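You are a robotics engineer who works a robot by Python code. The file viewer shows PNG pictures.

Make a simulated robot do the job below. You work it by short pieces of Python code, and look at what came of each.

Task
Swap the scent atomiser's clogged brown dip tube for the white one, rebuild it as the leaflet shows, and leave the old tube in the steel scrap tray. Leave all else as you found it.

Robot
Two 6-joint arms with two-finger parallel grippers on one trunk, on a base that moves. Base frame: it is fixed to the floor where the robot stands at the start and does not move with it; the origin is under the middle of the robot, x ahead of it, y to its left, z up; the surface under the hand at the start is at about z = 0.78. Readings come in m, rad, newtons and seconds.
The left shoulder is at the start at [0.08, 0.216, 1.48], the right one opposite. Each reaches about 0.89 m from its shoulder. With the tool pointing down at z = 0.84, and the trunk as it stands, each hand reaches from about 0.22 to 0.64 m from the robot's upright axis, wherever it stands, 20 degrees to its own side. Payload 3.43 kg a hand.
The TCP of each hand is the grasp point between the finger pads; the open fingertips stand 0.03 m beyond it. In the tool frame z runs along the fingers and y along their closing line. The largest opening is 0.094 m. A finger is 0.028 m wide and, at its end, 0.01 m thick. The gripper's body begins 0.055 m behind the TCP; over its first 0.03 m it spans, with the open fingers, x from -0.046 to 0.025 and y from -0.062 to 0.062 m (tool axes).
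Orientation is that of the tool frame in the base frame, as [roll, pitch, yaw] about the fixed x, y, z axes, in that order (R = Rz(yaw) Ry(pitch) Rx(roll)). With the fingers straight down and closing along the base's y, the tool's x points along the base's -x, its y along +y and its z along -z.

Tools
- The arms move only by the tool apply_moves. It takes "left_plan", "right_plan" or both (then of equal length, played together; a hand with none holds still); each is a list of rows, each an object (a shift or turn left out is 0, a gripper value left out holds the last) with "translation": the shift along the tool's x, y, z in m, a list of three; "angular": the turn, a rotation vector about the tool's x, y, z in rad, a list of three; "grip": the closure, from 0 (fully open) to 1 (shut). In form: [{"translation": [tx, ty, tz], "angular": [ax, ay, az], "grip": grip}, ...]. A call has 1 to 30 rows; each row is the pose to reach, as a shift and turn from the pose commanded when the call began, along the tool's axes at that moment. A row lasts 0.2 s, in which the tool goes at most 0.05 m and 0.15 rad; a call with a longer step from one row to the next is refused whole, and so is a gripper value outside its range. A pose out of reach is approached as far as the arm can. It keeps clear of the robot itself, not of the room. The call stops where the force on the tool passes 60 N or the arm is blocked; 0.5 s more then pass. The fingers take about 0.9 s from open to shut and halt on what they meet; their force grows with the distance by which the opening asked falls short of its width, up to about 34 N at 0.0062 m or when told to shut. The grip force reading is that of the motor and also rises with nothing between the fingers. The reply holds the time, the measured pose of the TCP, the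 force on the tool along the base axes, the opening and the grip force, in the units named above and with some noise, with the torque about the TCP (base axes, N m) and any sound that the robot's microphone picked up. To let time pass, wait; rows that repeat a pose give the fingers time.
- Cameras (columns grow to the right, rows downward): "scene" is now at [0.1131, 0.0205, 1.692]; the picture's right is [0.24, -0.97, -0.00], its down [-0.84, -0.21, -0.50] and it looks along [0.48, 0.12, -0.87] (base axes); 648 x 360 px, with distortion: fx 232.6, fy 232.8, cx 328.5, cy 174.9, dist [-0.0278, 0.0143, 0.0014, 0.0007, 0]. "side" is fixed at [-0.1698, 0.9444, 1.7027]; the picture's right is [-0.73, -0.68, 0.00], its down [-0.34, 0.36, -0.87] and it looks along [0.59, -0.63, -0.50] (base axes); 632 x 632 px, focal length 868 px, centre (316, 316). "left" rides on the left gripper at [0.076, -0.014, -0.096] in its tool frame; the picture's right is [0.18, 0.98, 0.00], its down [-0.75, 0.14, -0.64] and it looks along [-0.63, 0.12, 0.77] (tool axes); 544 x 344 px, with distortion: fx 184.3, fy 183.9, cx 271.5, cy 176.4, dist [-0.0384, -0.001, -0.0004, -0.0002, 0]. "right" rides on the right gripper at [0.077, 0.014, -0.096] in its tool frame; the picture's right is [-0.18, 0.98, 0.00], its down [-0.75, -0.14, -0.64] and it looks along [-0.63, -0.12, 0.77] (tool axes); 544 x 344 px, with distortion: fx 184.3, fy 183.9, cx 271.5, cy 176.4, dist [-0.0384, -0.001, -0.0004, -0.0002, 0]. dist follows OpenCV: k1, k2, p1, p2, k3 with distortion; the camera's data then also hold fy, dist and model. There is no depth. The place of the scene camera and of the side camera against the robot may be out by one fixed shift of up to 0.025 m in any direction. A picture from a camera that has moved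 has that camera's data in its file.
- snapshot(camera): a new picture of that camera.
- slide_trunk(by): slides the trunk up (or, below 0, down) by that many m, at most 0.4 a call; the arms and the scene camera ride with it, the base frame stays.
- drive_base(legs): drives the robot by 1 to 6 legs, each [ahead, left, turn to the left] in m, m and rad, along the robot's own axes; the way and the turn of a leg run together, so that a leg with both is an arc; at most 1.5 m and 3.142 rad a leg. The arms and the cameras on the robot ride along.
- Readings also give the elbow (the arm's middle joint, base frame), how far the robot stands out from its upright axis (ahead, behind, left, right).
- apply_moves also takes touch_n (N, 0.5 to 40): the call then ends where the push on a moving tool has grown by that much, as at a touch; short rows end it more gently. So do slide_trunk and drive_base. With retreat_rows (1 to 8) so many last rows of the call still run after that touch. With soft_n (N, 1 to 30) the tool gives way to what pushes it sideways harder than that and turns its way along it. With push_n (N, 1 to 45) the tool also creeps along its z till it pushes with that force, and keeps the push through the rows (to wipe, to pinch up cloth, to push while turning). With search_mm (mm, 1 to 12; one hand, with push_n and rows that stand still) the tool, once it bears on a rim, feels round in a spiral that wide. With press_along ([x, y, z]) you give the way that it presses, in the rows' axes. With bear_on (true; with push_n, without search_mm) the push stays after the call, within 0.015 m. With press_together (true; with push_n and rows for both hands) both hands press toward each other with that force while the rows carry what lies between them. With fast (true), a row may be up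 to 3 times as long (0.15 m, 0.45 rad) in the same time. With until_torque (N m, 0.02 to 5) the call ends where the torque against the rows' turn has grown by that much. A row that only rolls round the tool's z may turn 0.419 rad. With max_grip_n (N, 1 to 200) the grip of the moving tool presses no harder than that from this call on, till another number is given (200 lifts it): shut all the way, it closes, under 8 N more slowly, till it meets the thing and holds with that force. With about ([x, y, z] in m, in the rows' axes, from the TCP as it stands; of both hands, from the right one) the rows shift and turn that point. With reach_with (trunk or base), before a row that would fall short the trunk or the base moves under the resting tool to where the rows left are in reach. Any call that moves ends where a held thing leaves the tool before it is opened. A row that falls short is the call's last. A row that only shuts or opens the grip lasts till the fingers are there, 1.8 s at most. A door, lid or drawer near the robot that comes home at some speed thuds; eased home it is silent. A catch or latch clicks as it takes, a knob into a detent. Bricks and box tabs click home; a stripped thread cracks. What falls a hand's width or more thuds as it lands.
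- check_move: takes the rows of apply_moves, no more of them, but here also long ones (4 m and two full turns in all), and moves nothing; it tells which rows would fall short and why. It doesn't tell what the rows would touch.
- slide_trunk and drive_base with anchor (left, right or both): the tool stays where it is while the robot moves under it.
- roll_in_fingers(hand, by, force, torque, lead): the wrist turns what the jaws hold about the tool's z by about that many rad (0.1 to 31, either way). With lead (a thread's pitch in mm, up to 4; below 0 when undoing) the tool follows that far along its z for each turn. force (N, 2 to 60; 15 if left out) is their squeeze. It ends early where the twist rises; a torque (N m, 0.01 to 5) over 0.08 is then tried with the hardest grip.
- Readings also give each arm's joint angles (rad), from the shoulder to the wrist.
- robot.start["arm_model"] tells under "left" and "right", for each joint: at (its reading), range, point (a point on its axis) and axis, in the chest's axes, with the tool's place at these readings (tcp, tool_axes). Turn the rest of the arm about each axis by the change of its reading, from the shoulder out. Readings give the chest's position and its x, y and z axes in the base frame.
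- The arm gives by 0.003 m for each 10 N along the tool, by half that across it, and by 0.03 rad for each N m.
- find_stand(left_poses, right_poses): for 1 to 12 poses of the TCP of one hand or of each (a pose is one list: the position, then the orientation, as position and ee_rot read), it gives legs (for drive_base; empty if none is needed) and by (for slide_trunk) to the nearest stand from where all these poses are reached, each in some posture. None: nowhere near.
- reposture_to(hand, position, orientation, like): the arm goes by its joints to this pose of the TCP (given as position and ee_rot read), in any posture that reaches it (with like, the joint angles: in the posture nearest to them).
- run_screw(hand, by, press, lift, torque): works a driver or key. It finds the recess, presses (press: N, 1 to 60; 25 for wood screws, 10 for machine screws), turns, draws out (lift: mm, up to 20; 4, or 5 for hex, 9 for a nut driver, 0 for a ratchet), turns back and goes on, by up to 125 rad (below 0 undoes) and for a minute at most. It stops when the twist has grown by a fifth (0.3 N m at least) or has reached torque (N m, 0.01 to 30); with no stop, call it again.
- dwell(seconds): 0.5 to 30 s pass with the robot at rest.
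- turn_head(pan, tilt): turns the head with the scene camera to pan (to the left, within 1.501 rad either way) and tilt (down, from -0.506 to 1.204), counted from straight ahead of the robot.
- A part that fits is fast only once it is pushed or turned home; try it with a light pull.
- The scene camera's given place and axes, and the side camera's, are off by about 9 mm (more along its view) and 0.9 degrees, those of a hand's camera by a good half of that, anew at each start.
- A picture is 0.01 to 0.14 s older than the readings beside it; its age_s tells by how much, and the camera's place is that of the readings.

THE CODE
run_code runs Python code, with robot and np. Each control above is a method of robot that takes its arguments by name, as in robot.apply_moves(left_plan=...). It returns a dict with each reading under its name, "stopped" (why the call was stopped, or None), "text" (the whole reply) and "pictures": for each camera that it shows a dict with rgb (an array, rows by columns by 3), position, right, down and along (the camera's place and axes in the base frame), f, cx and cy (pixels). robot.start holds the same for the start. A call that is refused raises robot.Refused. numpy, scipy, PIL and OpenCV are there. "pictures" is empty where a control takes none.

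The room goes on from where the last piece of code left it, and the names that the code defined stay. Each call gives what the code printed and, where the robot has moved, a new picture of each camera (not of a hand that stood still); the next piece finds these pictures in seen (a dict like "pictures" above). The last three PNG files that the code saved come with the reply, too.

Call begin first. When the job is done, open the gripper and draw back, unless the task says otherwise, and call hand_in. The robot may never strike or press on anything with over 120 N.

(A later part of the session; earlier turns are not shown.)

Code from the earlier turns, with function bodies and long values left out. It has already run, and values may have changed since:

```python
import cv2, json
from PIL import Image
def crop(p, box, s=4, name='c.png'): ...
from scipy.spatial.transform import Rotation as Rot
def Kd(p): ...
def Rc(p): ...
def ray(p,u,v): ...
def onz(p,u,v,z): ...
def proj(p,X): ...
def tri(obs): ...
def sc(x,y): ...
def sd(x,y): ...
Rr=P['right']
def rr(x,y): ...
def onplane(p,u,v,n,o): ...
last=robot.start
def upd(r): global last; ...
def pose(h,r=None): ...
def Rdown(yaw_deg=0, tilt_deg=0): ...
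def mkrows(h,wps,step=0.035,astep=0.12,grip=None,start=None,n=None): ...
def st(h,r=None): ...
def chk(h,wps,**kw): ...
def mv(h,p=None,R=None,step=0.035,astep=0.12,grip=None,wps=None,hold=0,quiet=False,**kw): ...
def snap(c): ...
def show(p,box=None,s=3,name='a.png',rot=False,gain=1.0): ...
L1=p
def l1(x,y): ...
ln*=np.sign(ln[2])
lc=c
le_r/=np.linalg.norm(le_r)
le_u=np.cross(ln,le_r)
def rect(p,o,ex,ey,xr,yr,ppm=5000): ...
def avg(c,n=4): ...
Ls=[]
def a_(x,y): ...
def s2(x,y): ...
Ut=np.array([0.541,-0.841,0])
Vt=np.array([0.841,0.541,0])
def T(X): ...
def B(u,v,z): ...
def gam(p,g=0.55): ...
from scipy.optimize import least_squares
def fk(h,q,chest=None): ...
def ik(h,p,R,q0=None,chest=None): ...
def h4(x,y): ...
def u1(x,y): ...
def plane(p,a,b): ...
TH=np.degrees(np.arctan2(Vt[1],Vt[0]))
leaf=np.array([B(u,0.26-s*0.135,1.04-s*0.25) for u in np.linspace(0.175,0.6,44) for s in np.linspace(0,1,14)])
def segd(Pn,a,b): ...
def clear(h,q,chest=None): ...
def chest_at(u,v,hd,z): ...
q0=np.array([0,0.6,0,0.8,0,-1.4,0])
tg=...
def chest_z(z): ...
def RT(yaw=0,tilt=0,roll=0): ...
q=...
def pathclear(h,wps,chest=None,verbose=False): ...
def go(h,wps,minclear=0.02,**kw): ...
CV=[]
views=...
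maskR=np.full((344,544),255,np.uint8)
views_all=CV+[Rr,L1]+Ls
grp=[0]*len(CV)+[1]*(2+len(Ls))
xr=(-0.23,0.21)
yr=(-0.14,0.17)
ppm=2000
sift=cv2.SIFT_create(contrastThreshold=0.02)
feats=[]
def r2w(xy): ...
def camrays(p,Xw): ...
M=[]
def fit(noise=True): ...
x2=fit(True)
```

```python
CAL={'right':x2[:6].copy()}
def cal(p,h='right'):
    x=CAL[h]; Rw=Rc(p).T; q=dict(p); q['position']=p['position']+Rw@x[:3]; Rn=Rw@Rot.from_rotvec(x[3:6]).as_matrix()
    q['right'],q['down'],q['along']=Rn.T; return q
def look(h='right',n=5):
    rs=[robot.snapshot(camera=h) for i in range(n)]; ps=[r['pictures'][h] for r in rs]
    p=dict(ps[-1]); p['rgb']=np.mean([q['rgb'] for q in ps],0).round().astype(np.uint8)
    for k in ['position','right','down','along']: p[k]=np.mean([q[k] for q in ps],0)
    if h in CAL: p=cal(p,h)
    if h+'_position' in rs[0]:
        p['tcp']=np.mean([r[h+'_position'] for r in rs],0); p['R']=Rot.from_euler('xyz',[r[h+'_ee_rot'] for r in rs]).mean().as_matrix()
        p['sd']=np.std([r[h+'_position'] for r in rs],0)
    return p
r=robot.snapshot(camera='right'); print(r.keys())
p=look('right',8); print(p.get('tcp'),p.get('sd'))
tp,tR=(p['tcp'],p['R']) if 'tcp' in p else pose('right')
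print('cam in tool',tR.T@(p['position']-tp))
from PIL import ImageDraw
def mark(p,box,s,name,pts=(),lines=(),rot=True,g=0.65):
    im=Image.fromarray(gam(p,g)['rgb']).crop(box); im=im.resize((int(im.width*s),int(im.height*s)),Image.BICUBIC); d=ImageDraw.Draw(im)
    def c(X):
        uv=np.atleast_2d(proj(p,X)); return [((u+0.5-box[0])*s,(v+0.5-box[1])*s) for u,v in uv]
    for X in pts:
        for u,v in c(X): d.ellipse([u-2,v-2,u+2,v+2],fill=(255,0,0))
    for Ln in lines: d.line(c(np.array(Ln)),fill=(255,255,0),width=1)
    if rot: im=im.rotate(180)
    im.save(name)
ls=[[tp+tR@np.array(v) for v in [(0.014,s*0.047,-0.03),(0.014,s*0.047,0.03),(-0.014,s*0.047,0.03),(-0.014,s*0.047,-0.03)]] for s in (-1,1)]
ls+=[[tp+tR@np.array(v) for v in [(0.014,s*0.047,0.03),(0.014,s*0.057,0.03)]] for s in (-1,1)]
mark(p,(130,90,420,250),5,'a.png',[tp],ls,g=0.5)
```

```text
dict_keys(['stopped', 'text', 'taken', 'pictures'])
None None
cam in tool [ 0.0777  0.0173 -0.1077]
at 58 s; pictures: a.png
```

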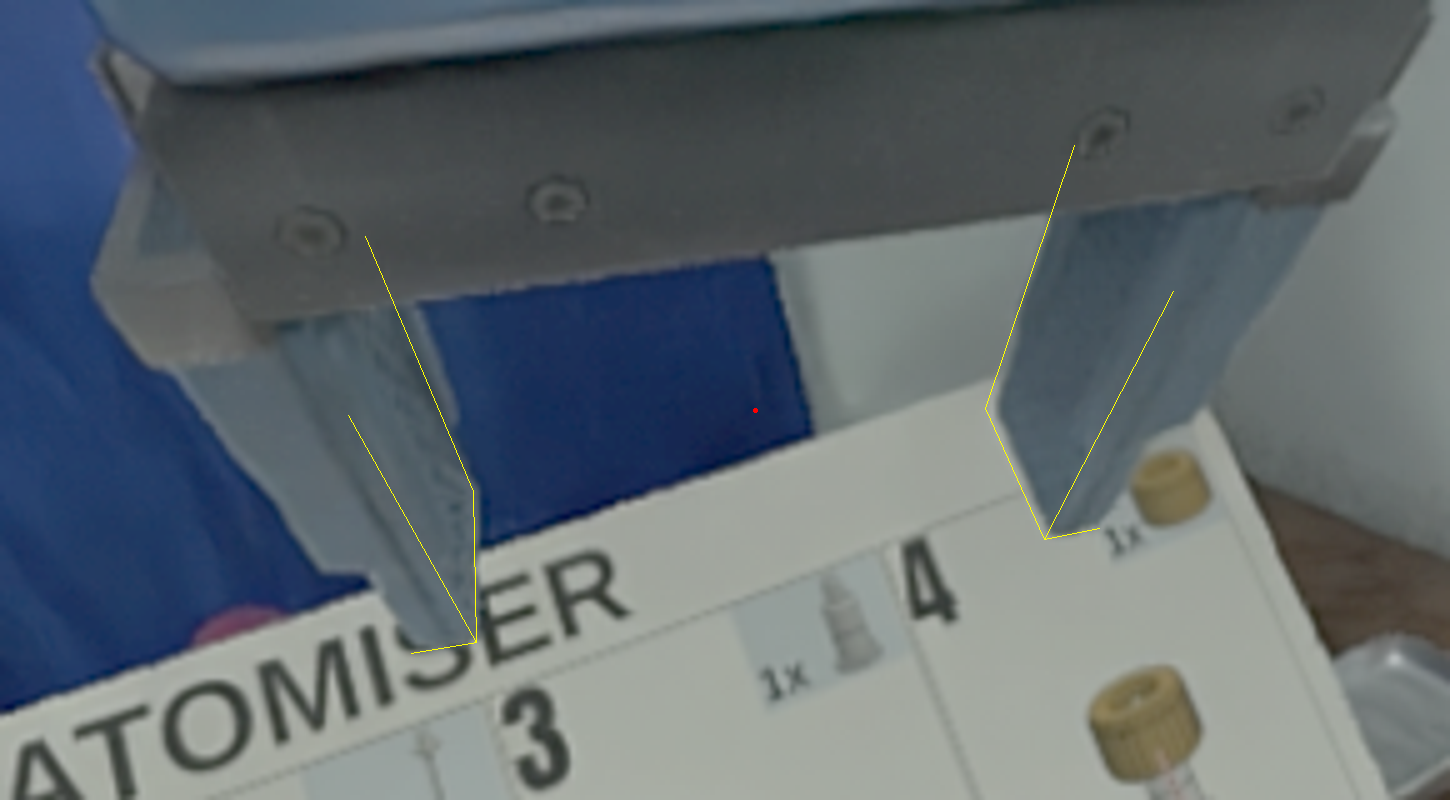

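```python
r=go('right',[(B(0.46,0.20,1.15),RT(0,35)),(B(0.38,0.34,1.17),RT(0,28))])
print(r['pictures'].keys())
if 'right' in r['pictures']:
    pp=r['pictures']['right']; tp,tR=pose('right',r); print(tR.T@(pp['position']-tp),Rc(pp)@tR)
r=upd(robot.slide_trunk(by=-0.057)); st('right'); print(r['chest position'])
r=go('right',[(B(0.305,0.403,1.05),RT(0,0))])
pp=r['pictures']['right']; tp,tR=pose('right',r); print(tR.T@(pp['position']-tp),Rc(pp)@tR)
rs=[robot.dwell(seconds=0.5) for i in range(8)]
print(np.array([r['right_position']+r['right_ee_rot']+r['right_wrist_force'] for r in rs])); upd(rs[-1]); print(B(0.305,0.403,1.05),Rot.from_matrix(RT()).as_euler('xyz'))
```

```text
right t 59.6 p [ 0.6874 -0.1002  1.171 ] rot [ 3.14   0.489 -2.57 ] F [0.7, 0.3, -0.3] M [-0.02, 0.01, -0.02] open 0.0941 gf 0.1 stopped None
dict_keys([])
right t 60.9 p [ 0.6877 -0.0999  1.1121] rot [ 3.139  0.489 -2.57 ] F [0.5, 0.2, 0.7] M [0.01, -0.01, 0.03] open 0.0941 gf 0.2 stopped None
[0.1803, -0.3265, 1.4521]
right t 62.3 p [ 0.7016 -0.0014  1.0482] rot [-3.135  0.    -2.571] F [0.4, -0.7, -0.6] M [0.03, 0.01, 0.01] open 0.0941 gf 0.0 stopped None
Traceback (most recent call last):
  File "code25", line 8, in <module>
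    pp=r['pictures']['right']; tp,tR=pose('right',r); print(tR.T@(pp['position']-tp),Rc(pp)@tR)
       ~~~~~~~~~~~~~^^^^^^^^^
KeyError: 'right'
at 62 s; pictures: scene, right, left, side
```

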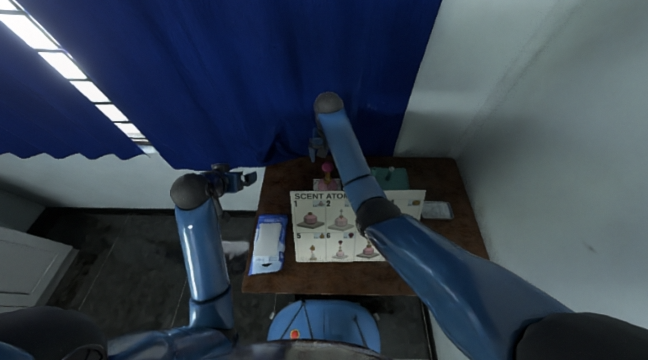

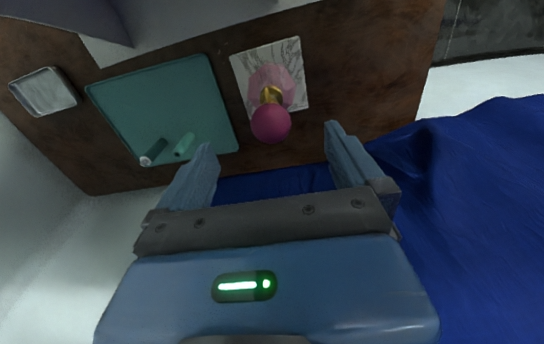

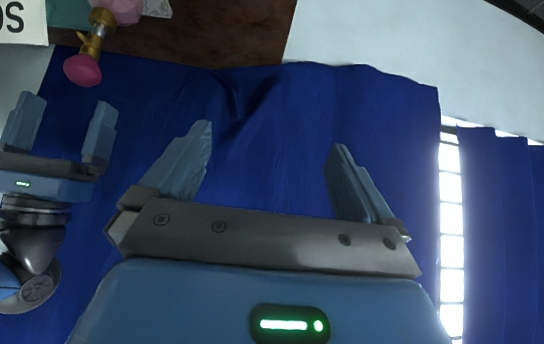

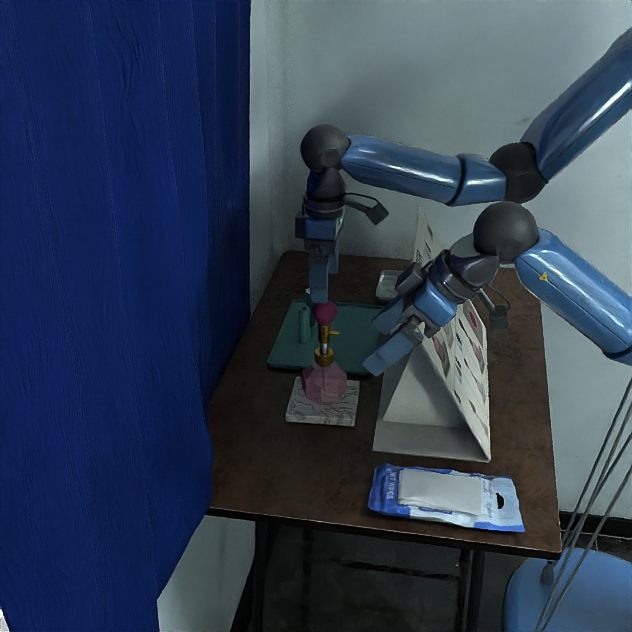

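```python
rs=[robot.dwell(seconds=0.5) for i in range(12)]; upd(rs[-1])
A=np.array([list(r['right_position'])+list(r['right_wrist_force'])+list(r['right_moment']) for r in rs]); print(A.mean(0),A.std(0))
Rs=Rot.from_euler('xyz',[r['right_ee_rot'] for r in rs]); Rm=Rs.mean(); print((Rm.inv()*Rs).as_rotvec().std(0),(Rm*Rot.from_matrix(RT()).inv()).as_rotvec(),B(0.305,0.403,1.05))
ps=[snap('right') for i in range(10)]
print(np.array([p['position'] for p in ps]))
print(Rm.as_matrix().T@(np.mean([p['position'] for p in ps],0)-A.mean(0)[:3]), np.mean([Rc(p) for p in ps],0)@Rm.as_matrix())
print(rs[-1]['text'])
```

```text
[ 0.7003 -0.0025  1.0498 -0.1167  0.05    0.1917 -0.0133 -0.0067  0.    ] [0.0001 0.0001 0.0001 0.3997 0.4072 0.5041 0.0201 0.0229 0.0135]
[0.     0.0006 0.    ] [-0.0029 -0.004  -0.001 ] [ 0.7009 -0.0025  1.05  ]
[[ 0.6293 -0.033   1.1449]
 [ 0.6293 -0.033   1.1449]
 [ 0.6293 -0.033   1.1449]
 [ 0.6293 -0.033   1.1449]
 [ 0.6293 -0.033   1.1449]
 [ 0.6293 -0.033   1.1449]
 [ 0.6293 -0.033   1.1449]
 [ 0.6293 -0.033   1.1449]
 [ 0.6293 -0.033   1.1449]
 [ 0.6293 -0.033   1.1449]]
[ 0.076   0.0122 -0.0952] [[-0.1846  0.9828 -0.0018]
 [-0.7532 -0.1426 -0.6423]
 [-0.6313 -0.1172  0.7666]]
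t: 68.4
left_position: [0.4429, 0.1544, 1.1031]
left_ee_rot: [3.139, 0.705, -2.575]
left_wrist_force: [-0.1, 0.4, -0.6]
left_mean force: [-0.16, -0.11, -0.14]
left_moment: [-0.01, 0.01, -0.01]
left_opening: 0.0939
left_grasp_force: 0.0
left_joint angles: [0.168, -0.093, 0.0, 2.344, 0.113, -1.553, -0.136]
left_elbow: [0.1306, -0.1001, 1.0886]
right_position: [0.7003, -0.0025, 1.0498]
right_ee_rot: [-3.137, 0.002, -2.571]
right_wrist_force: [-0.3, -0.4, 0.3]
right_mean force: [-0.16, -0.72, 0.03]
right_moment: [-0.02, -0.01, 0.0]
right_opening: 0.0941
right_grasp_force: 0.1
right_joint angles: [-0.365, 0.679, 0.0, 1.201, -0.003, -1.88, 0.37]
right_elbow: [0.5166, -0.2576, 1.1935]
trunk travel left (down, up): [-0.782, 0.058]
robot x, y, heading: [0.1816, -0.3265, 0.579]
stands out: [0.662, 0.386, 0.336, 0.343]
chest position: [0.1813, -0.3273, 1.4516]
chest axes: [[0.838, 0.5457, -0.0002], [-0.5457, 0.838, -0.0001], [0.0002, 0.0002, 1.0]]
head pan, tilt: [0.002, 0.998]
stops so far: 1
at 68 s; pictures: scene, side
```

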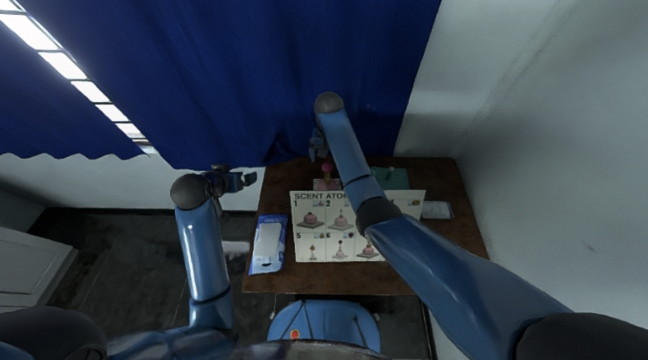

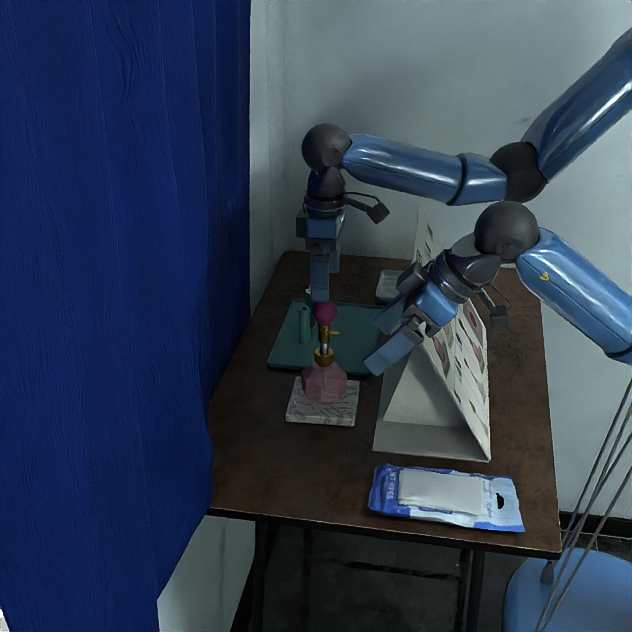

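```python
print([np.abs(ps[i]['rgb'].astype(int)-ps[0]['rgb']).mean().round(2) for i in range(4)])
for i in range(6):
    r=upd(robot.dwell(seconds=0.5)); p=snap('right'); tp,tR=pose('right'); print(tp,p['position'],tR.T@(p['position']-tp),p['along'],p['age_s'])
a,b,_=fk('right',last['right_joint angles']); print(a)
```

```text
[np.float64(0.0), np.float64(1.13), np.float64(1.62), np.float64(1.31)]
[ 0.7003 -0.0025  1.0498] [ 0.6293 -0.033   1.1448] [ 0.076   0.0122 -0.0952] [ 0.5977  0.2401 -0.7649] 0.035
[ 0.7003 -0.0025  1.0498] [ 0.6293 -0.033   1.1448] [ 0.076   0.0122 -0.0952] [ 0.5977  0.2401 -0.7649] 0.046
[ 0.7003 -0.0025  1.0498] [ 0.6293 -0.033   1.1448] [ 0.076   0.0122 -0.0952] [ 0.5977  0.2401 -0.7649] 0.023
[ 0.7003 -0.0025  1.0498] [ 0.6293 -0.033   1.1448] [ 0.076   0.0122 -0.0952] [ 0.5977  0.2401 -0.7649] 0.034
[ 0.7003 -0.0025  1.0498] [ 0.6293 -0.033   1.1449] [ 0.076   0.0122 -0.0953] [ 0.5977  0.2402 -0.7649] 0.045
[ 0.7003 -0.0025  1.0498] [ 0.6293 -0.033   1.1448] [ 0.076   0.0122 -0.0952] [ 0.5977  0.2401 -0.7649] 0.023
[ 0.7014 -0.0037  1.0495]
at 71 s; pictures: scene, side
```

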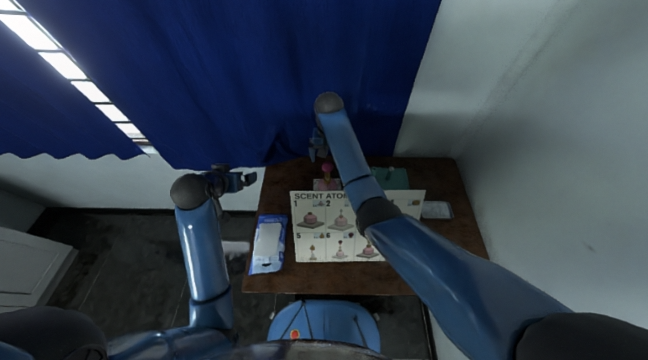

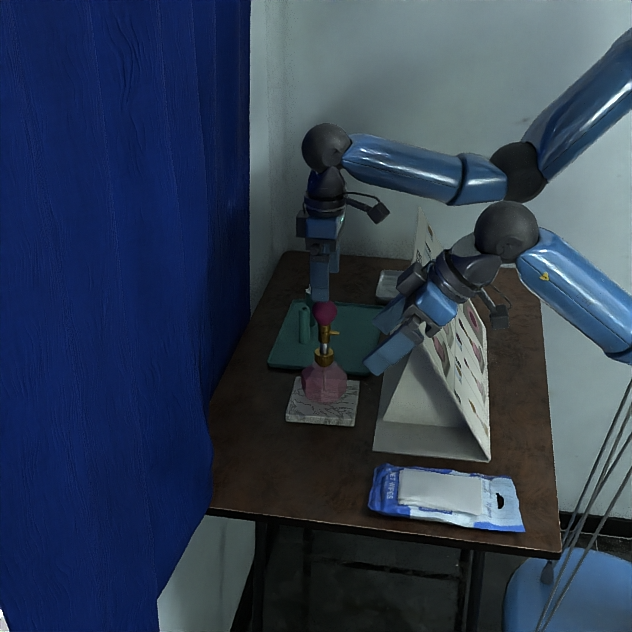

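```python
def rel(h,t=(0,0,0),a=(0,0,0),n=1,hold=0,grip=None,**kw):
    rows=[{'translation':(np.array(t,float)*(i+1)/n).tolist(),'angular':(np.array(a,float)*(i+1)/n).tolist(),**({} if grip is None else {'grip':grip})} for i in range(n)]
    rows+=[rows[-1]]*hold
    return upd(robot.apply_moves(**{h+'_plan':rows},**kw))
def shift(a,b,box):
    x0,y0,x1,y1=box
    A=cv2.cvtColor(a['rgb'],cv2.COLOR_RGB2GRAY)[y0:y1,x0:x1].astype(np.float32);Bq=cv2.cvtColor(b['rgb'],cv2.COLOR_RGB2GRAY)[y0:y1,x0:x1].astype(np.float32)
    W=np.eye(2,3,dtype=np.float32); _,W=cv2.findTransformECC(A,Bq,W,cv2.MOTION_TRANSLATION,(3,100,1e-6),None,3); return W[:,2]
ref=look('right',3)
dirs=[(0,0,-0.01),(0.01,0,0),(0,0.01,0),(-0.01,0,0),(0,-0.01,0),(0,0,0.005),(0,0,-0.01),(0,0,-0.01)]
for d in dirs:
    rel('right',d); rel('right',-np.array(d)); p1=pose('right')[0]; upd(robot.dwell(seconds=0.5)); tp,tR=pose('right'); p=look('right',3)
    print(d,(p1-B(.305,.403,1.05))*1000,(tp-B(.305,.403,1.05))*1000,last['right_ee_rot'],(p['position']-ref['position'])*1000,(fk('right',last['right_joint angles'])[0]-B(.305,.403,1.05))*1000,shift(ref,p,(245,98,297,148)),shift(ref,p,(225,30,315,70)))
```

```text
(0, 0, -0.01) [-0.828  0.082 -0.4  ] [-0.728  0.082 -0.2  ] [-3.138, 0.002, -2.57] [ 0.3984  0.299  -0.099 ] [ 0.8245 -0.6818 -0.642 ] [-0.1918 -0.1533] [-0.1101 -0.3993]
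(0.01, 0, 0) [ 0.072 -3.218  0.3  ] [ 0.272 -3.018  0.2  ] [-3.138, 0.002, -2.57] [ 0.0917 -1.012   0.2008] [ 0.9156 -2.5289 -0.0444] [ 1.2759 -0.0106] [1.1168 0.0774]
(0, 0.01, 0) [ 0.572 -1.318 -1.4  ] [-0.128 -1.718 -1.   ] [-3.138, 0.002, -2.57] [-0.6804 -0.4054  0.6079] [ 0.1073 -1.6275 -0.7265] [0.4416 0.0277] [0.3799 0.0909]
(-0.01, 0, 0) [-1.128 -2.318  0.   ] [-0.828 -2.018 -0.2  ] [-3.138, 0.002, -2.57] [-0.2732 -0.7026  1.2085] [-0.204  -0.7576  1.6181] [0.3755 0.3998] [0.3314 0.7286]
(0, -0.01, 0) [-0.828 -1.518  0.9  ] [-0.628 -1.818  1.   ] [-3.138, 0.002, -2.57] [-0.3835 -0.9138  3.8094] [-0.9743 -1.6626  1.7891] [0.7676 0.4153] [0.5863 0.7213]
(0, 0, 0.005) [-0.128 -2.618  0.5  ] [-0.228 -2.418  0.5  ] [-3.138, 0.002, -2.57] [ 0.1014 -0.7043  1.9021] [ 0.7617 -1.1694  1.9282] [0.7138 0.1711] [0.6926 0.131 ]
(0, 0, -0.01) [ 0.172 -1.918  0.5  ] [ 0.172 -2.118  0.6  ] [-3.138, 0.002, -2.57] [-0.3968 -1.7947  1.8   ] [ 0.2478 -1.8588  0.7894] [ 1.356  -0.0542] [1.1851 0.0533]
(0, 0, -0.01) [ 1.572 -1.018 -0.2  ] [ 1.572 -1.018  0.3  ] [-3.138, 0.002, -2.57] [ 1.0908 -0.2023  1.9979] [ 1.3144 -0.4535  1.3856] [ 0.5389 -0.4668] [ 0.4537 -0.8522]
at 87 s; pictures: scene, side
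```

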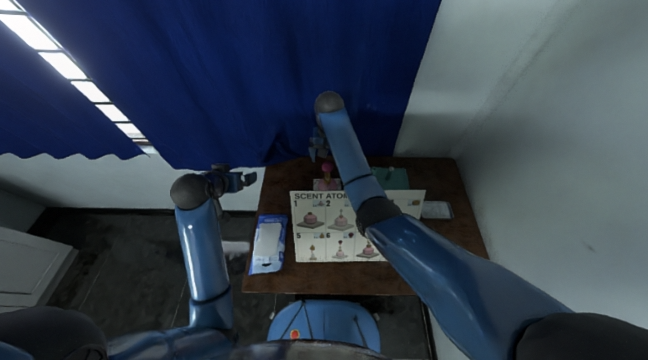

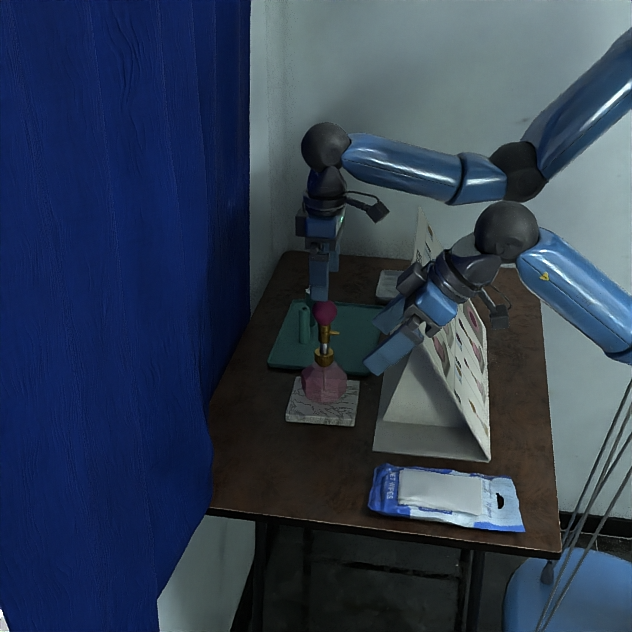

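```python
def settle(): 
    return upd(robot.dwell(seconds=0.5))
def look(h='right',n=4):
    p=avg(h,n)
    if h in CAL: p=cal(p,h)
    p['tcp'],p['R']=pose(h); return p
V=[]
for (u,v,z,yaw,tilt) in [(0.305,0.403,1.03,0,0),(0.305,0.403,1.03,-80,0),(0.305,0.403,1.03,90,0),(0.39,0.403,1.03,90,10),(0.40,0.403,0.98,90,10)]:
    if go('right',(B(u,v,z),RT(yaw,tilt)),quiet=True):
        settle(); V.append(look())
ax0=B(0.304,0.403,0)
def circ(c,r,z,n=40): return [np.array([c[0]+r*np.cos(a),c[1]+r*np.sin(a),z]) for a in np.linspace(0,2*np.pi,n)]
def vrect(p,c,zr=(0.77,1.0),w=0.06,ppm=5000):
    d=c-p['position']; d[2]=0; d/=np.linalg.norm(d); ex=np.array([d[1],-d[0],0])
    return rect(p,np.array([c[0],c[1],0]),ex,np.array([0,0,1.]),(-w,w),zr,ppm)
ims=[]
for p in V:
    uv=proj(p,ax0+[0,0,0.91]).astype(int); x0=np.clip(uv[0]-60,0,424);y0=np.clip(uv[1]-75,0,194)
    p['box']=(x0,y0,x0+120,y0+150)
    mark(p,p['box'],4,'t.png',[],[[ax0+[0,0,0.79],ax0+[0,0,0.99]]]); ims.append(np.array(Image.open('t.png')))
Image.fromarray(np.hstack(ims[:3])).save('a.png');Image.fromarray(np.hstack(ims[3:])).save('b.png')
print([p['box'] for p in V])
```

```text
[(np.int64(210), np.int64(34), np.int64(330), np.int64(184)), (np.int64(209), np.int64(35), np.int64(329), np.int64(185)), (np.int64(209), np.int64(35), np.int64(329), np.int64(185)), (np.int64(218), np.int64(72), np.int64(338), np.int64(222)), (np.int64(218), np.int64(103), np.int64(338), np.int64(253))]
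at 99 s; pictures: scene, right, side, t.png, a.png, b.png
```

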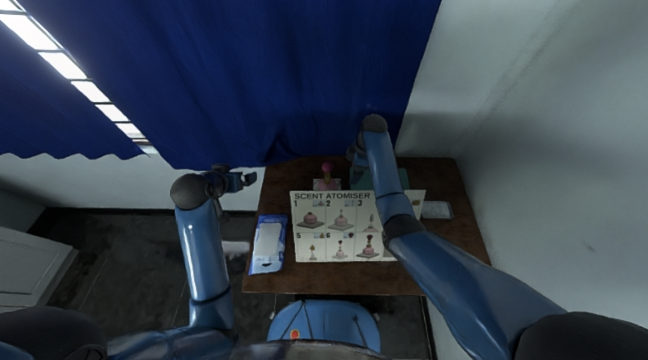

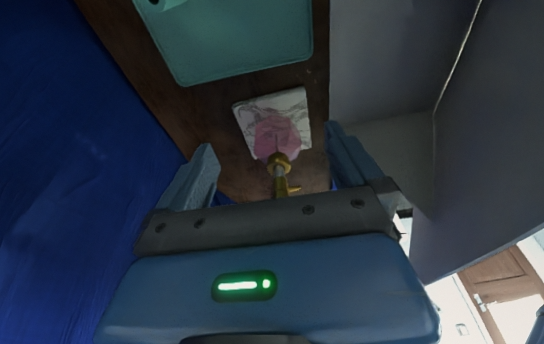

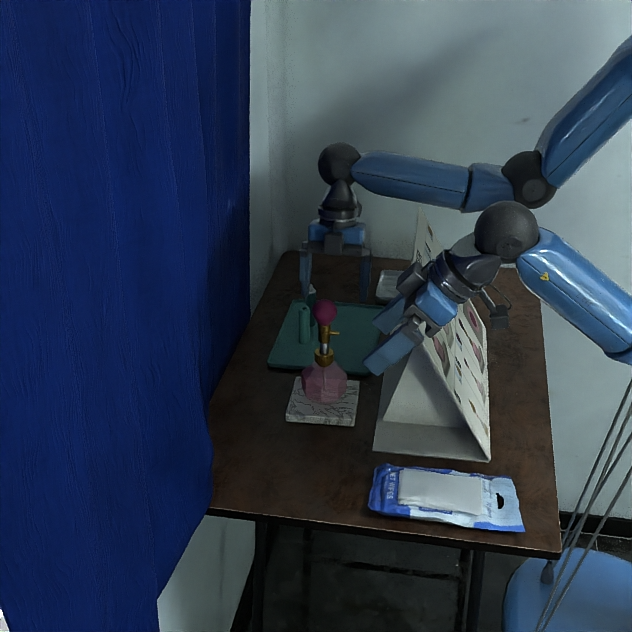

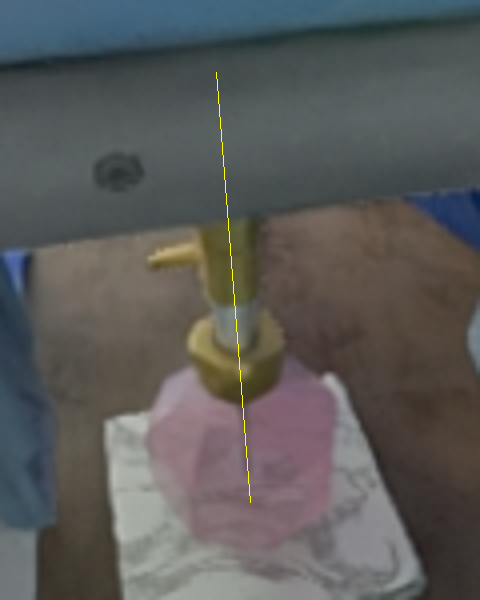

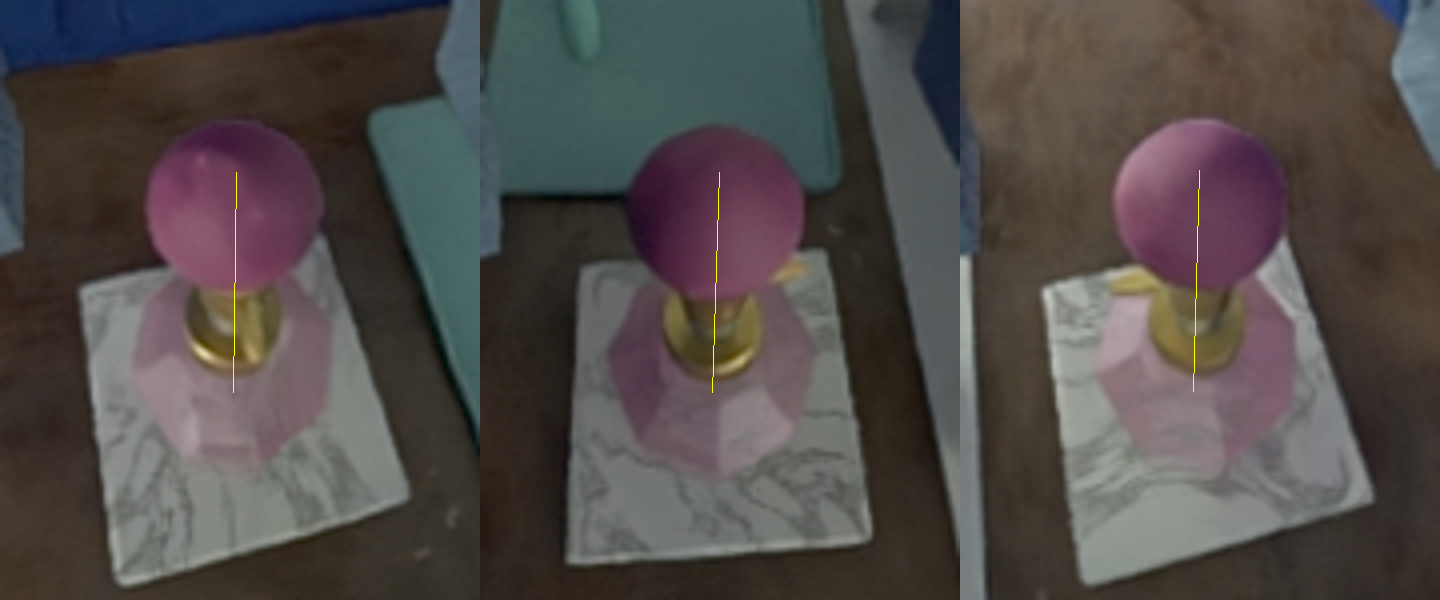

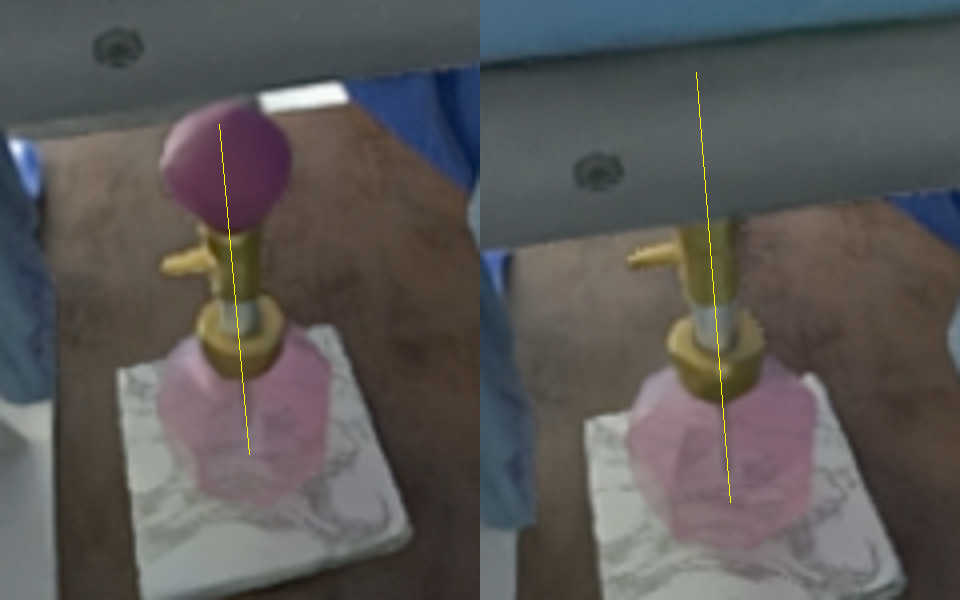

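```python
def px(p,x,y,s=4,off=0): b=p['box']; return (b[2]-(x-off)/s-0.5,b[3]-y/s-0.5)
obs=[(V[0],*px(V[0],235,206)),(V[1],*px(V[1],716,212,off=480)),(V[2],*px(V[2],1201,204,off=960)),(V[3],*px(V[3],227,163))]
X,e=tri(obs); print(T(X),e); bulbC=X
for p,(a,b) in zip(V[:4],[((146,206),(324,206)),((627,212),(806,212)),((1114,204),(1288,204)),((161,163),(293,163))]):
    o=(a[0]//480)*480; r1=ray(p,*px(p,*a,off=o));r2=ray(p,*px(p,*b,off=o)); print(np.linalg.norm(r1-r2)*np.linalg.norm(X-p['position']))
print('nozzle tip',T(tri([(V[1],*px(V[1],808,268,off=480)),(V[2],*px(V[2],1110,289,off=960)),(V[3],*px(V[3],160,267)),(V[4],*px(V[4],626,263,off=480)),(V[0],*px(V[0],256,362))])[0]))
print('marble',[T(tri(o)[0]) for o in [[(V[0],*px(V[0],118,585)),(V[1],*px(V[1],872,540,off=480)),(V[2],*px(V[2],1042,290,off=960)),(V[3],*px(V[3],118,370))],[(V[0],*px(V[0],80,290)),(V[1],*px(V[1],567,564,off=480)),(V[3],*px(V[3],330,326))],[(V[0],*px(V[0],410,498)),(V[1],*px(V[1],824,250,off=480)),(V[2],*px(V[2],1084,585,off=960))]]])
go('right',(B(0.385,0.403,0.99),RT(90,45)),quiet=True); settle(); V.append(look())
def ruler(im,zr=(0.77,1.0),ppm=5000):
    im=Image.fromarray(im); d=ImageDraw.Draw(im)
    for z in np.arange(zr[0],zr[1],0.01):
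        y=(zr[1]-z)*ppm; d.line([(0,y),(40,y)],fill=(255,255,0)); d.line([(im.width/2-3,y),(im.width/2+3,y)],fill=(0,255,255)); d.text((42,y-5),'%.2f'%z,fill=(255,255,0))
    return np.array(im)
Image.fromarray(np.hstack([ruler(vrect(gam(p,0.65),ax0,w=0.045)) for p in (V[3],V[4],V[5])])).save('a.png')
```

```text
[0.3033 0.4037 0.9728] [0.0007096998383111475, 0.0005933387045807379, 0.0005511241773628508, 0.0010018901935349924]
0.04292931298332878
0.042711825300199305
0.04218888647929805
0.04217771574932089
nozzle tip [0.3046 0.377  0.9311]
marble [array([0.2479, 0.3426, 0.7979]), array([0.2417, 0.4593, 0.7961]), array([0.3649, 0.3485, 0.7979])]
at 102 s; pictures: scene, right, side, a.png
```

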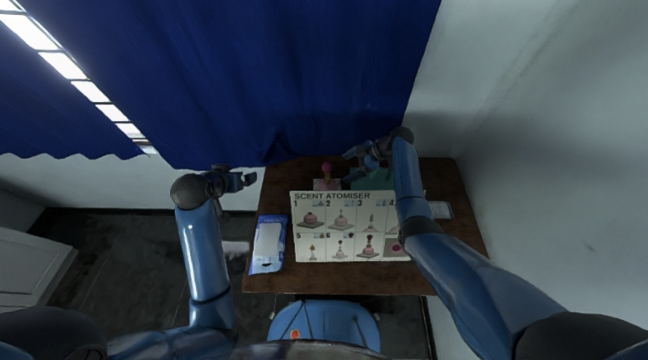

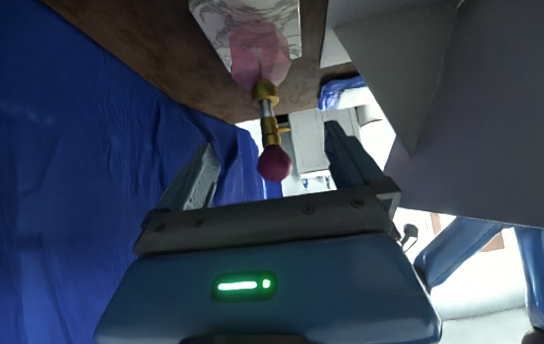

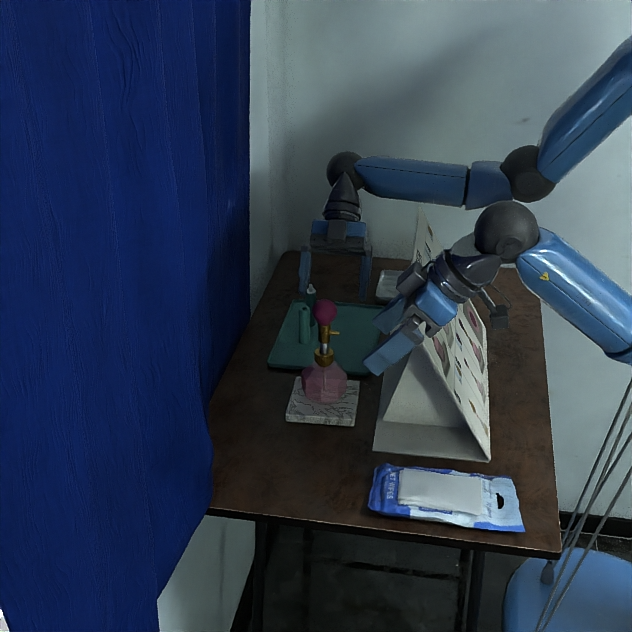

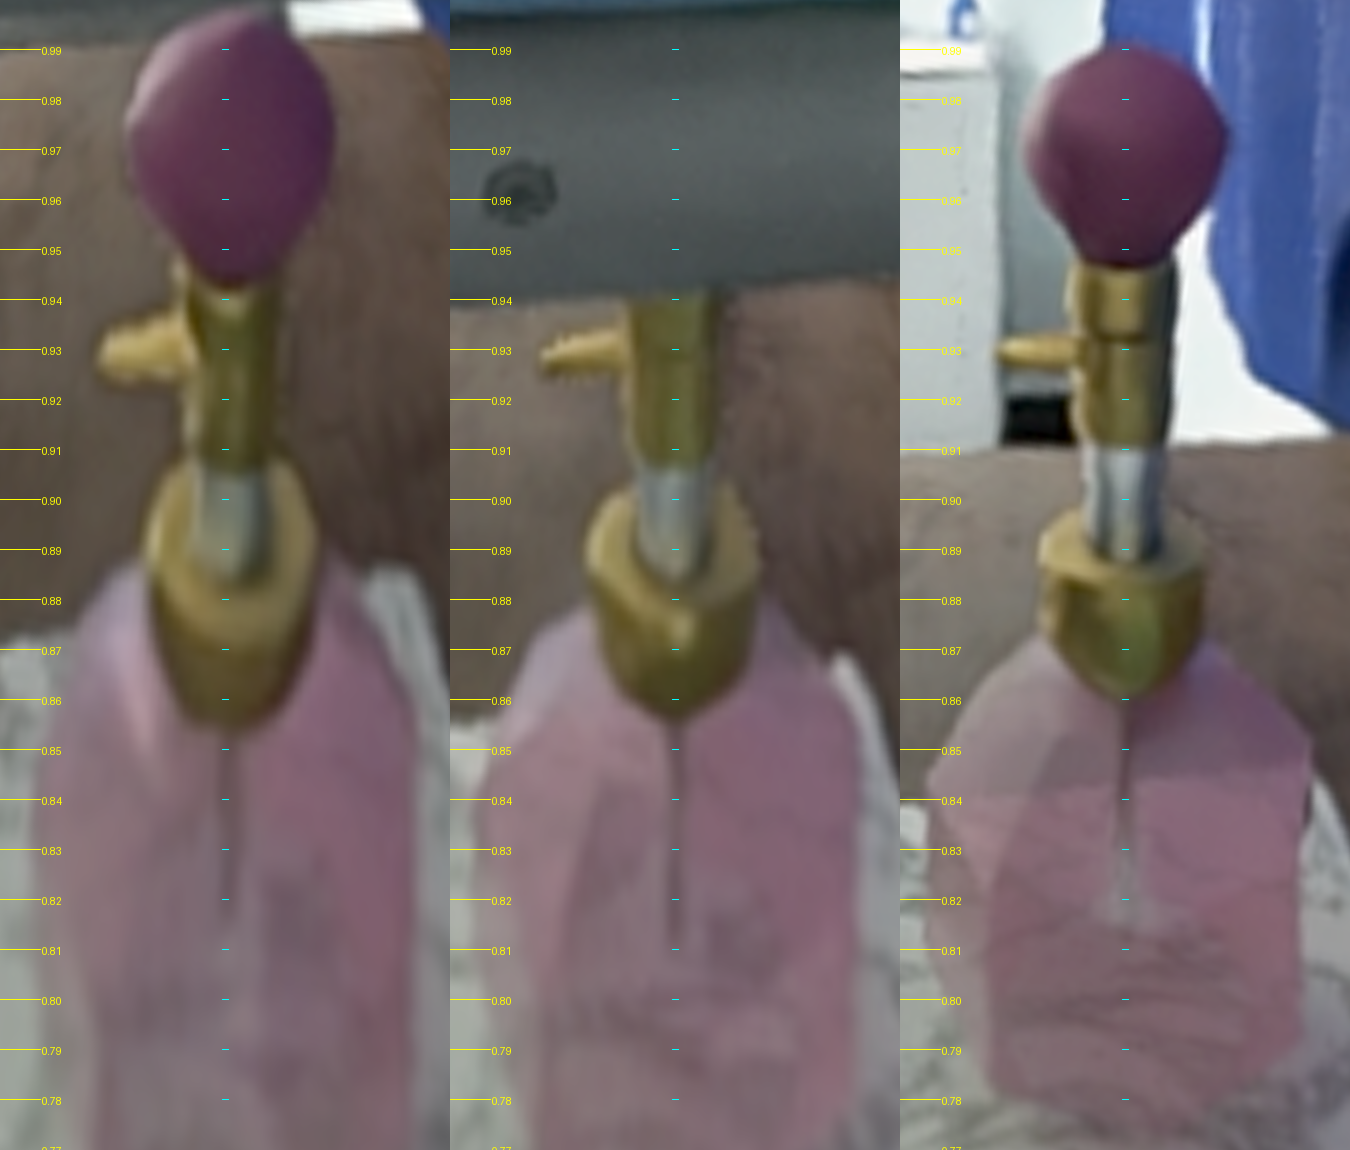

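```python
AX=B(0.3035,0.4035,0)
W=[]
for wps in [[(B(0.43,0.42,1.02),RT(70,15)),(B(0.55,0.47,0.99),RT(0,0))],[(B(0.55,0.47,0.99),RT(80,0))],[(B(0.55,0.47,0.99),RT(-80,0))],[(B(0.70,0.38,1.05),RT(-30,0)),(B(0.74,0.27,1.0),RT(0,5))]]:
    if go('right',wps,quiet=True):
        settle(); W.append(look())
ims=[]
for p in W[:3]:
    uv=proj(p,B(0.55,0.47,0.85)).astype(int); x0=np.clip(uv[0]-80,0,384);y0=np.clip(uv[1]-60,0,194)
    p['box']=(int(x0),int(y0),int(x0+160),int(y0+120)); mark(p,p['box'],3.5,'a.png'); ims.append(np.array(Image.open('a.png')))
Image.fromarray(np.hstack(ims)).save('a.png')
def topv(p,z,ur,vr,ppm=2500,name='b.png',step=0.05):
    im=Image.fromarray(rect(gam(p,0.65),B(0,0,z),Ut,Vt,ur,vr,ppm)); d=ImageDraw.Draw(im)
    for u in np.arange(np.ceil(ur[0]/step)*step,ur[1],step):
        for v in np.arange(np.ceil(vr[0]/step)*step,vr[1],step):
            x=(u-ur[0])*ppm;y=(vr[1]-v)*ppm; d.ellipse([x-1,y-1,x+1,y+1],fill=(255,255,0)); d.text((x+2,y),'%.3g,%.3g'%(u,v),fill=(255,255,0))
    im.save(name)
topv(W[3],0.785,(0.45,0.92),(0.1,0.6),2200)
```

```text
at 120 s; pictures: scene, right, side, a.png, b.png
```

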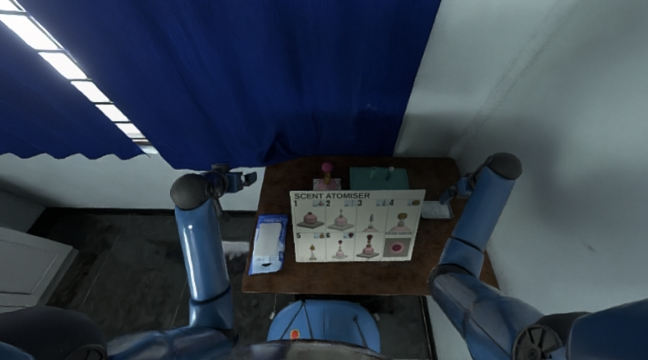

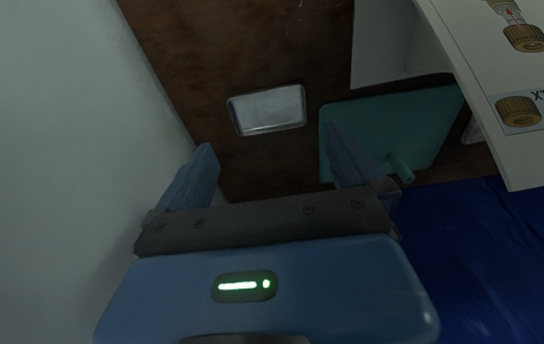

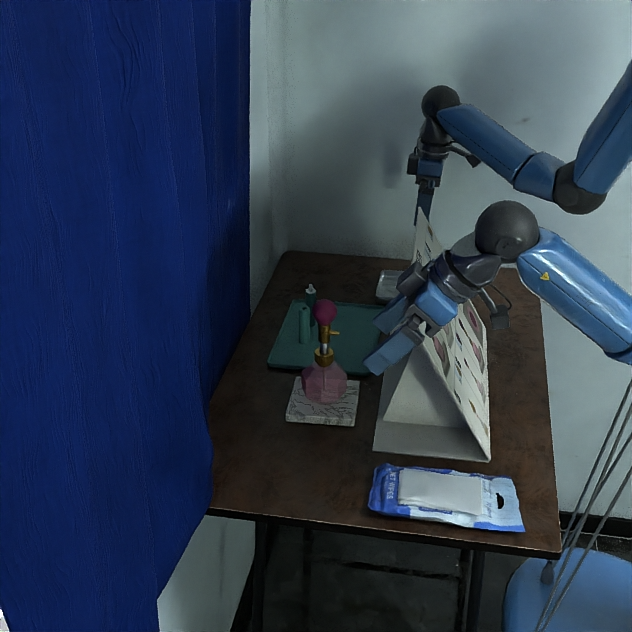

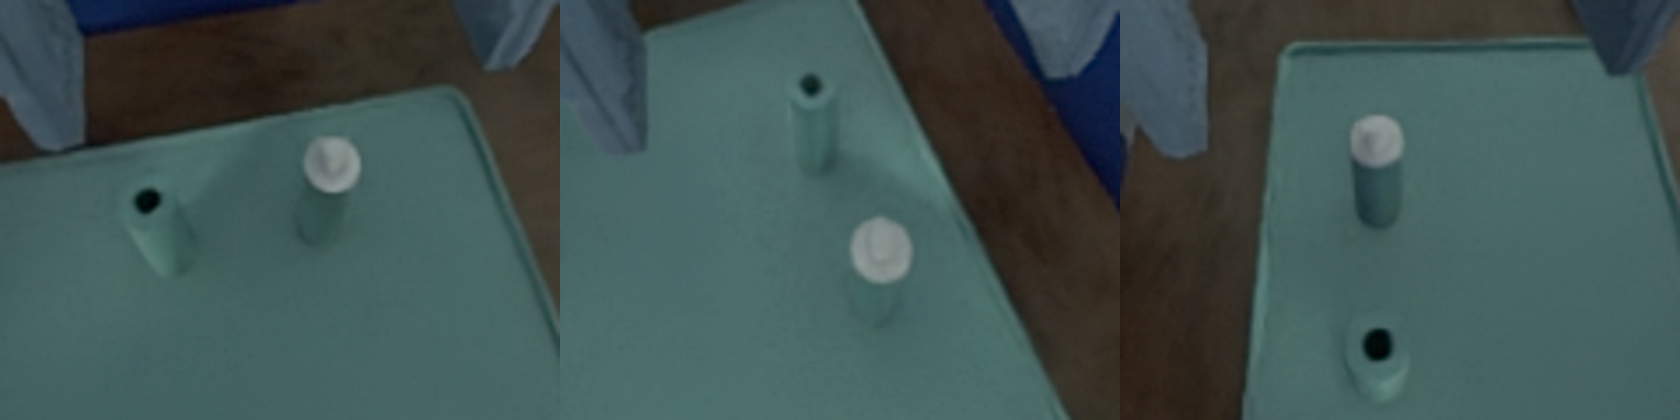

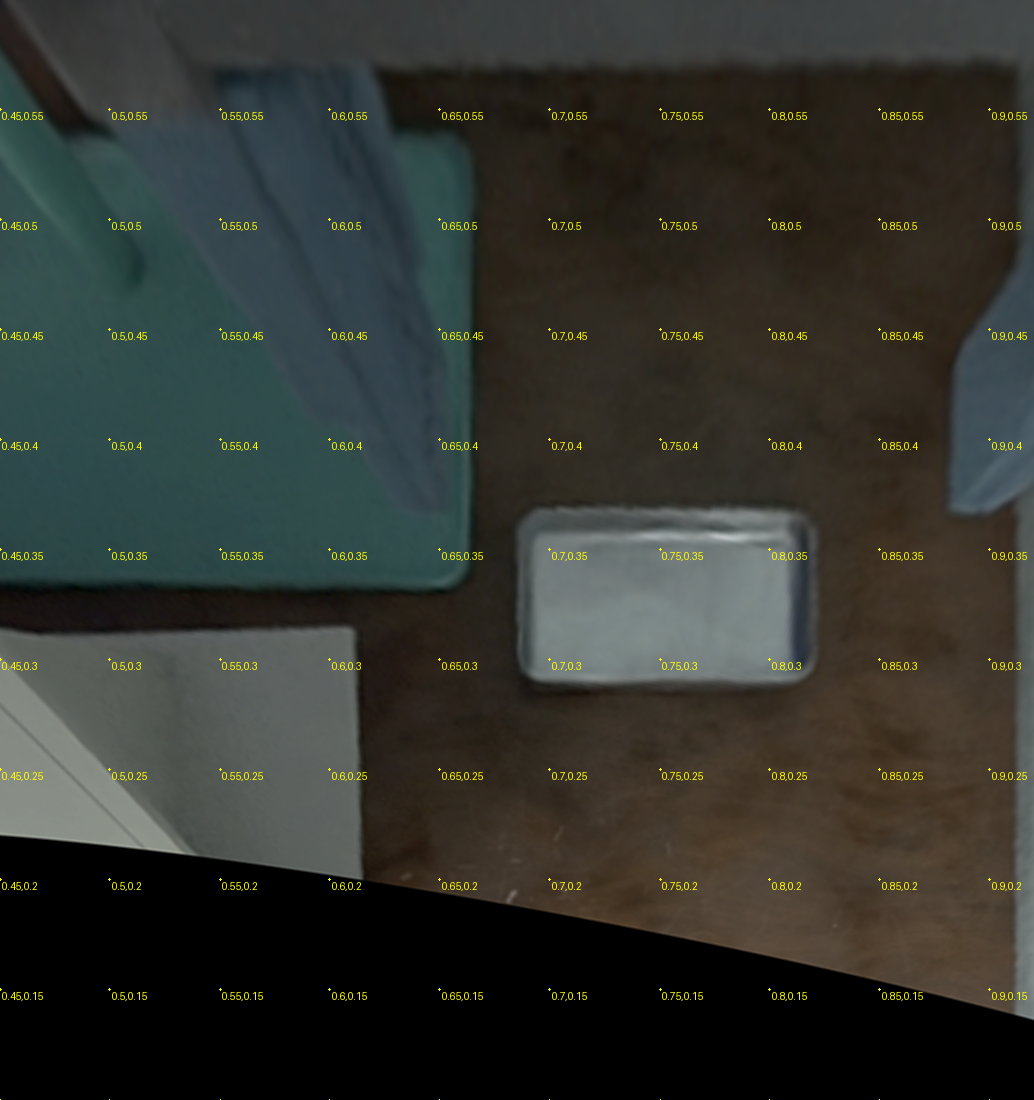

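```python
X,e=tri([(W[0],*px(W[0],332,164,3.5)),(W[1],*px(W[1],881,249,3.5,560)),(W[2],*px(W[2],1377,139,3.5,1120))]); print('white flange',T(X),e); WH=X
r1=ray(W[1],*px(W[1],850,249,3.5,560));r2=ray(W[1],*px(W[1],912,249,3.5,560)); print(np.linalg.norm(r1-r2)*np.linalg.norm(X-W[1]['position']))
X,e=tri([(W[0],*px(W[0],147,201,3.5)),(W[1],*px(W[1],811,84,3.5,560)),(W[2],*px(W[2],1378,344,3.5,1120))]); print('empty sleeve',T(X),e); SL=X
def grip(h,g,n=1,**kw):
    r=upd(robot.apply_moves(**{h+'_plan':[{'grip':g}]*n},**kw)); return r
go('right',(B(0.73,0.18,0.85),RT(0,0)),grip=1.0); settle()
p=look(); FC=p
ls=[[p['tcp']+p['R']@np.array(v) for v in [(0.014,s*0.01,0.015),(0.014,s*0.01,0.03),(0.014,0,0.03),(0.014,0,-0.03)]] for s in (-1,1)]
mark(p,(210,80,330,210),7,'a.png',[],ls,g=0.5)
r=mv('right',B(0.73,0.18,0.822),RT())
r=rel('right',(0,0,0.024),n=12,touch_n=2.5); print(r['text'])
```

```text
white flange [0.5723 0.4772 0.8619] [0.0003246083505974342, 0.00026969766327068567, 0.0002969649802891839]
0.021274570474213994
empty sleeve [0.503  0.4773 0.8601] [0.0003093298427864696, 0.0002251291994434274, 0.00021653503176126938]
right t 121.2 p [ 0.7431 -0.4791  0.8516] rot [ 3.135  0.003 -2.575] F [-0.2, -0.4, 0.3] M [0.01, 0.0, 0.0] open 0.0004 gf 26.4 stopped None
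right t 122.3 p [ 0.7424 -0.4809  0.8215] rot [-3.137  0.    -2.566] F [1.0, 0.3, 0.0] M [0.0, 0.01, -0.01] open 0.0004 gf 26.7 stopped None
t: 124.3
left_position: [0.4431, 0.1541, 1.103]
left_ee_rot: [3.139, 0.705, -2.574]
left_wrist_force: [0.2, 0.0, 0.0]
left_moment: [0.0, 0.0, 0.02]
left_opening: 0.0939
left_grasp_force: 0.0
left_joint angles: [0.168, -0.094, 0.0, 2.344, 0.112, -1.553, -0.136]
left_elbow: [0.1306, -0.1001, 1.0886]
right_position: [0.7427, -0.4823, 0.8094]
right_ee_rot: [-3.137, 0.0, -2.566]
right_wrist_force: [0.2, 0.6, 0.6]
right_moment: [0.02, 0.0, 0.0]
right_opening: 0.0004
right_grasp_force: 26.2
right_joint angles: [0.625, 0.086, 0.0, 1.351, -0.003, -1.433, -0.623]
right_elbow: [0.4313, -0.4649, 1.0953]
right joints allow a turn about the tool's z of: [3.491, -2.269]
trunk travel left (down, up): [-0.784, 0.056]
robot x, y, heading: [0.1816, -0.3265, 0.579]
stands out: [0.513, 0.386, 0.336, 0.49]
chest position: [0.1814, -0.3272, 1.4523]
chest axes: [[0.838, 0.5456, -0.0003], [-0.5456, 0.838, 0.0002], [0.0003, 0.0, 1.0]]
head pan, tilt: [0.002, 0.998]
stops so far: 1
stopped in row 7 (right hand): the force on the tool changed by as much as was asked; the commanded pose now lies on the row's line, as far along as the tool got
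at 124 s; pictures: scene, right, side, a.png
```

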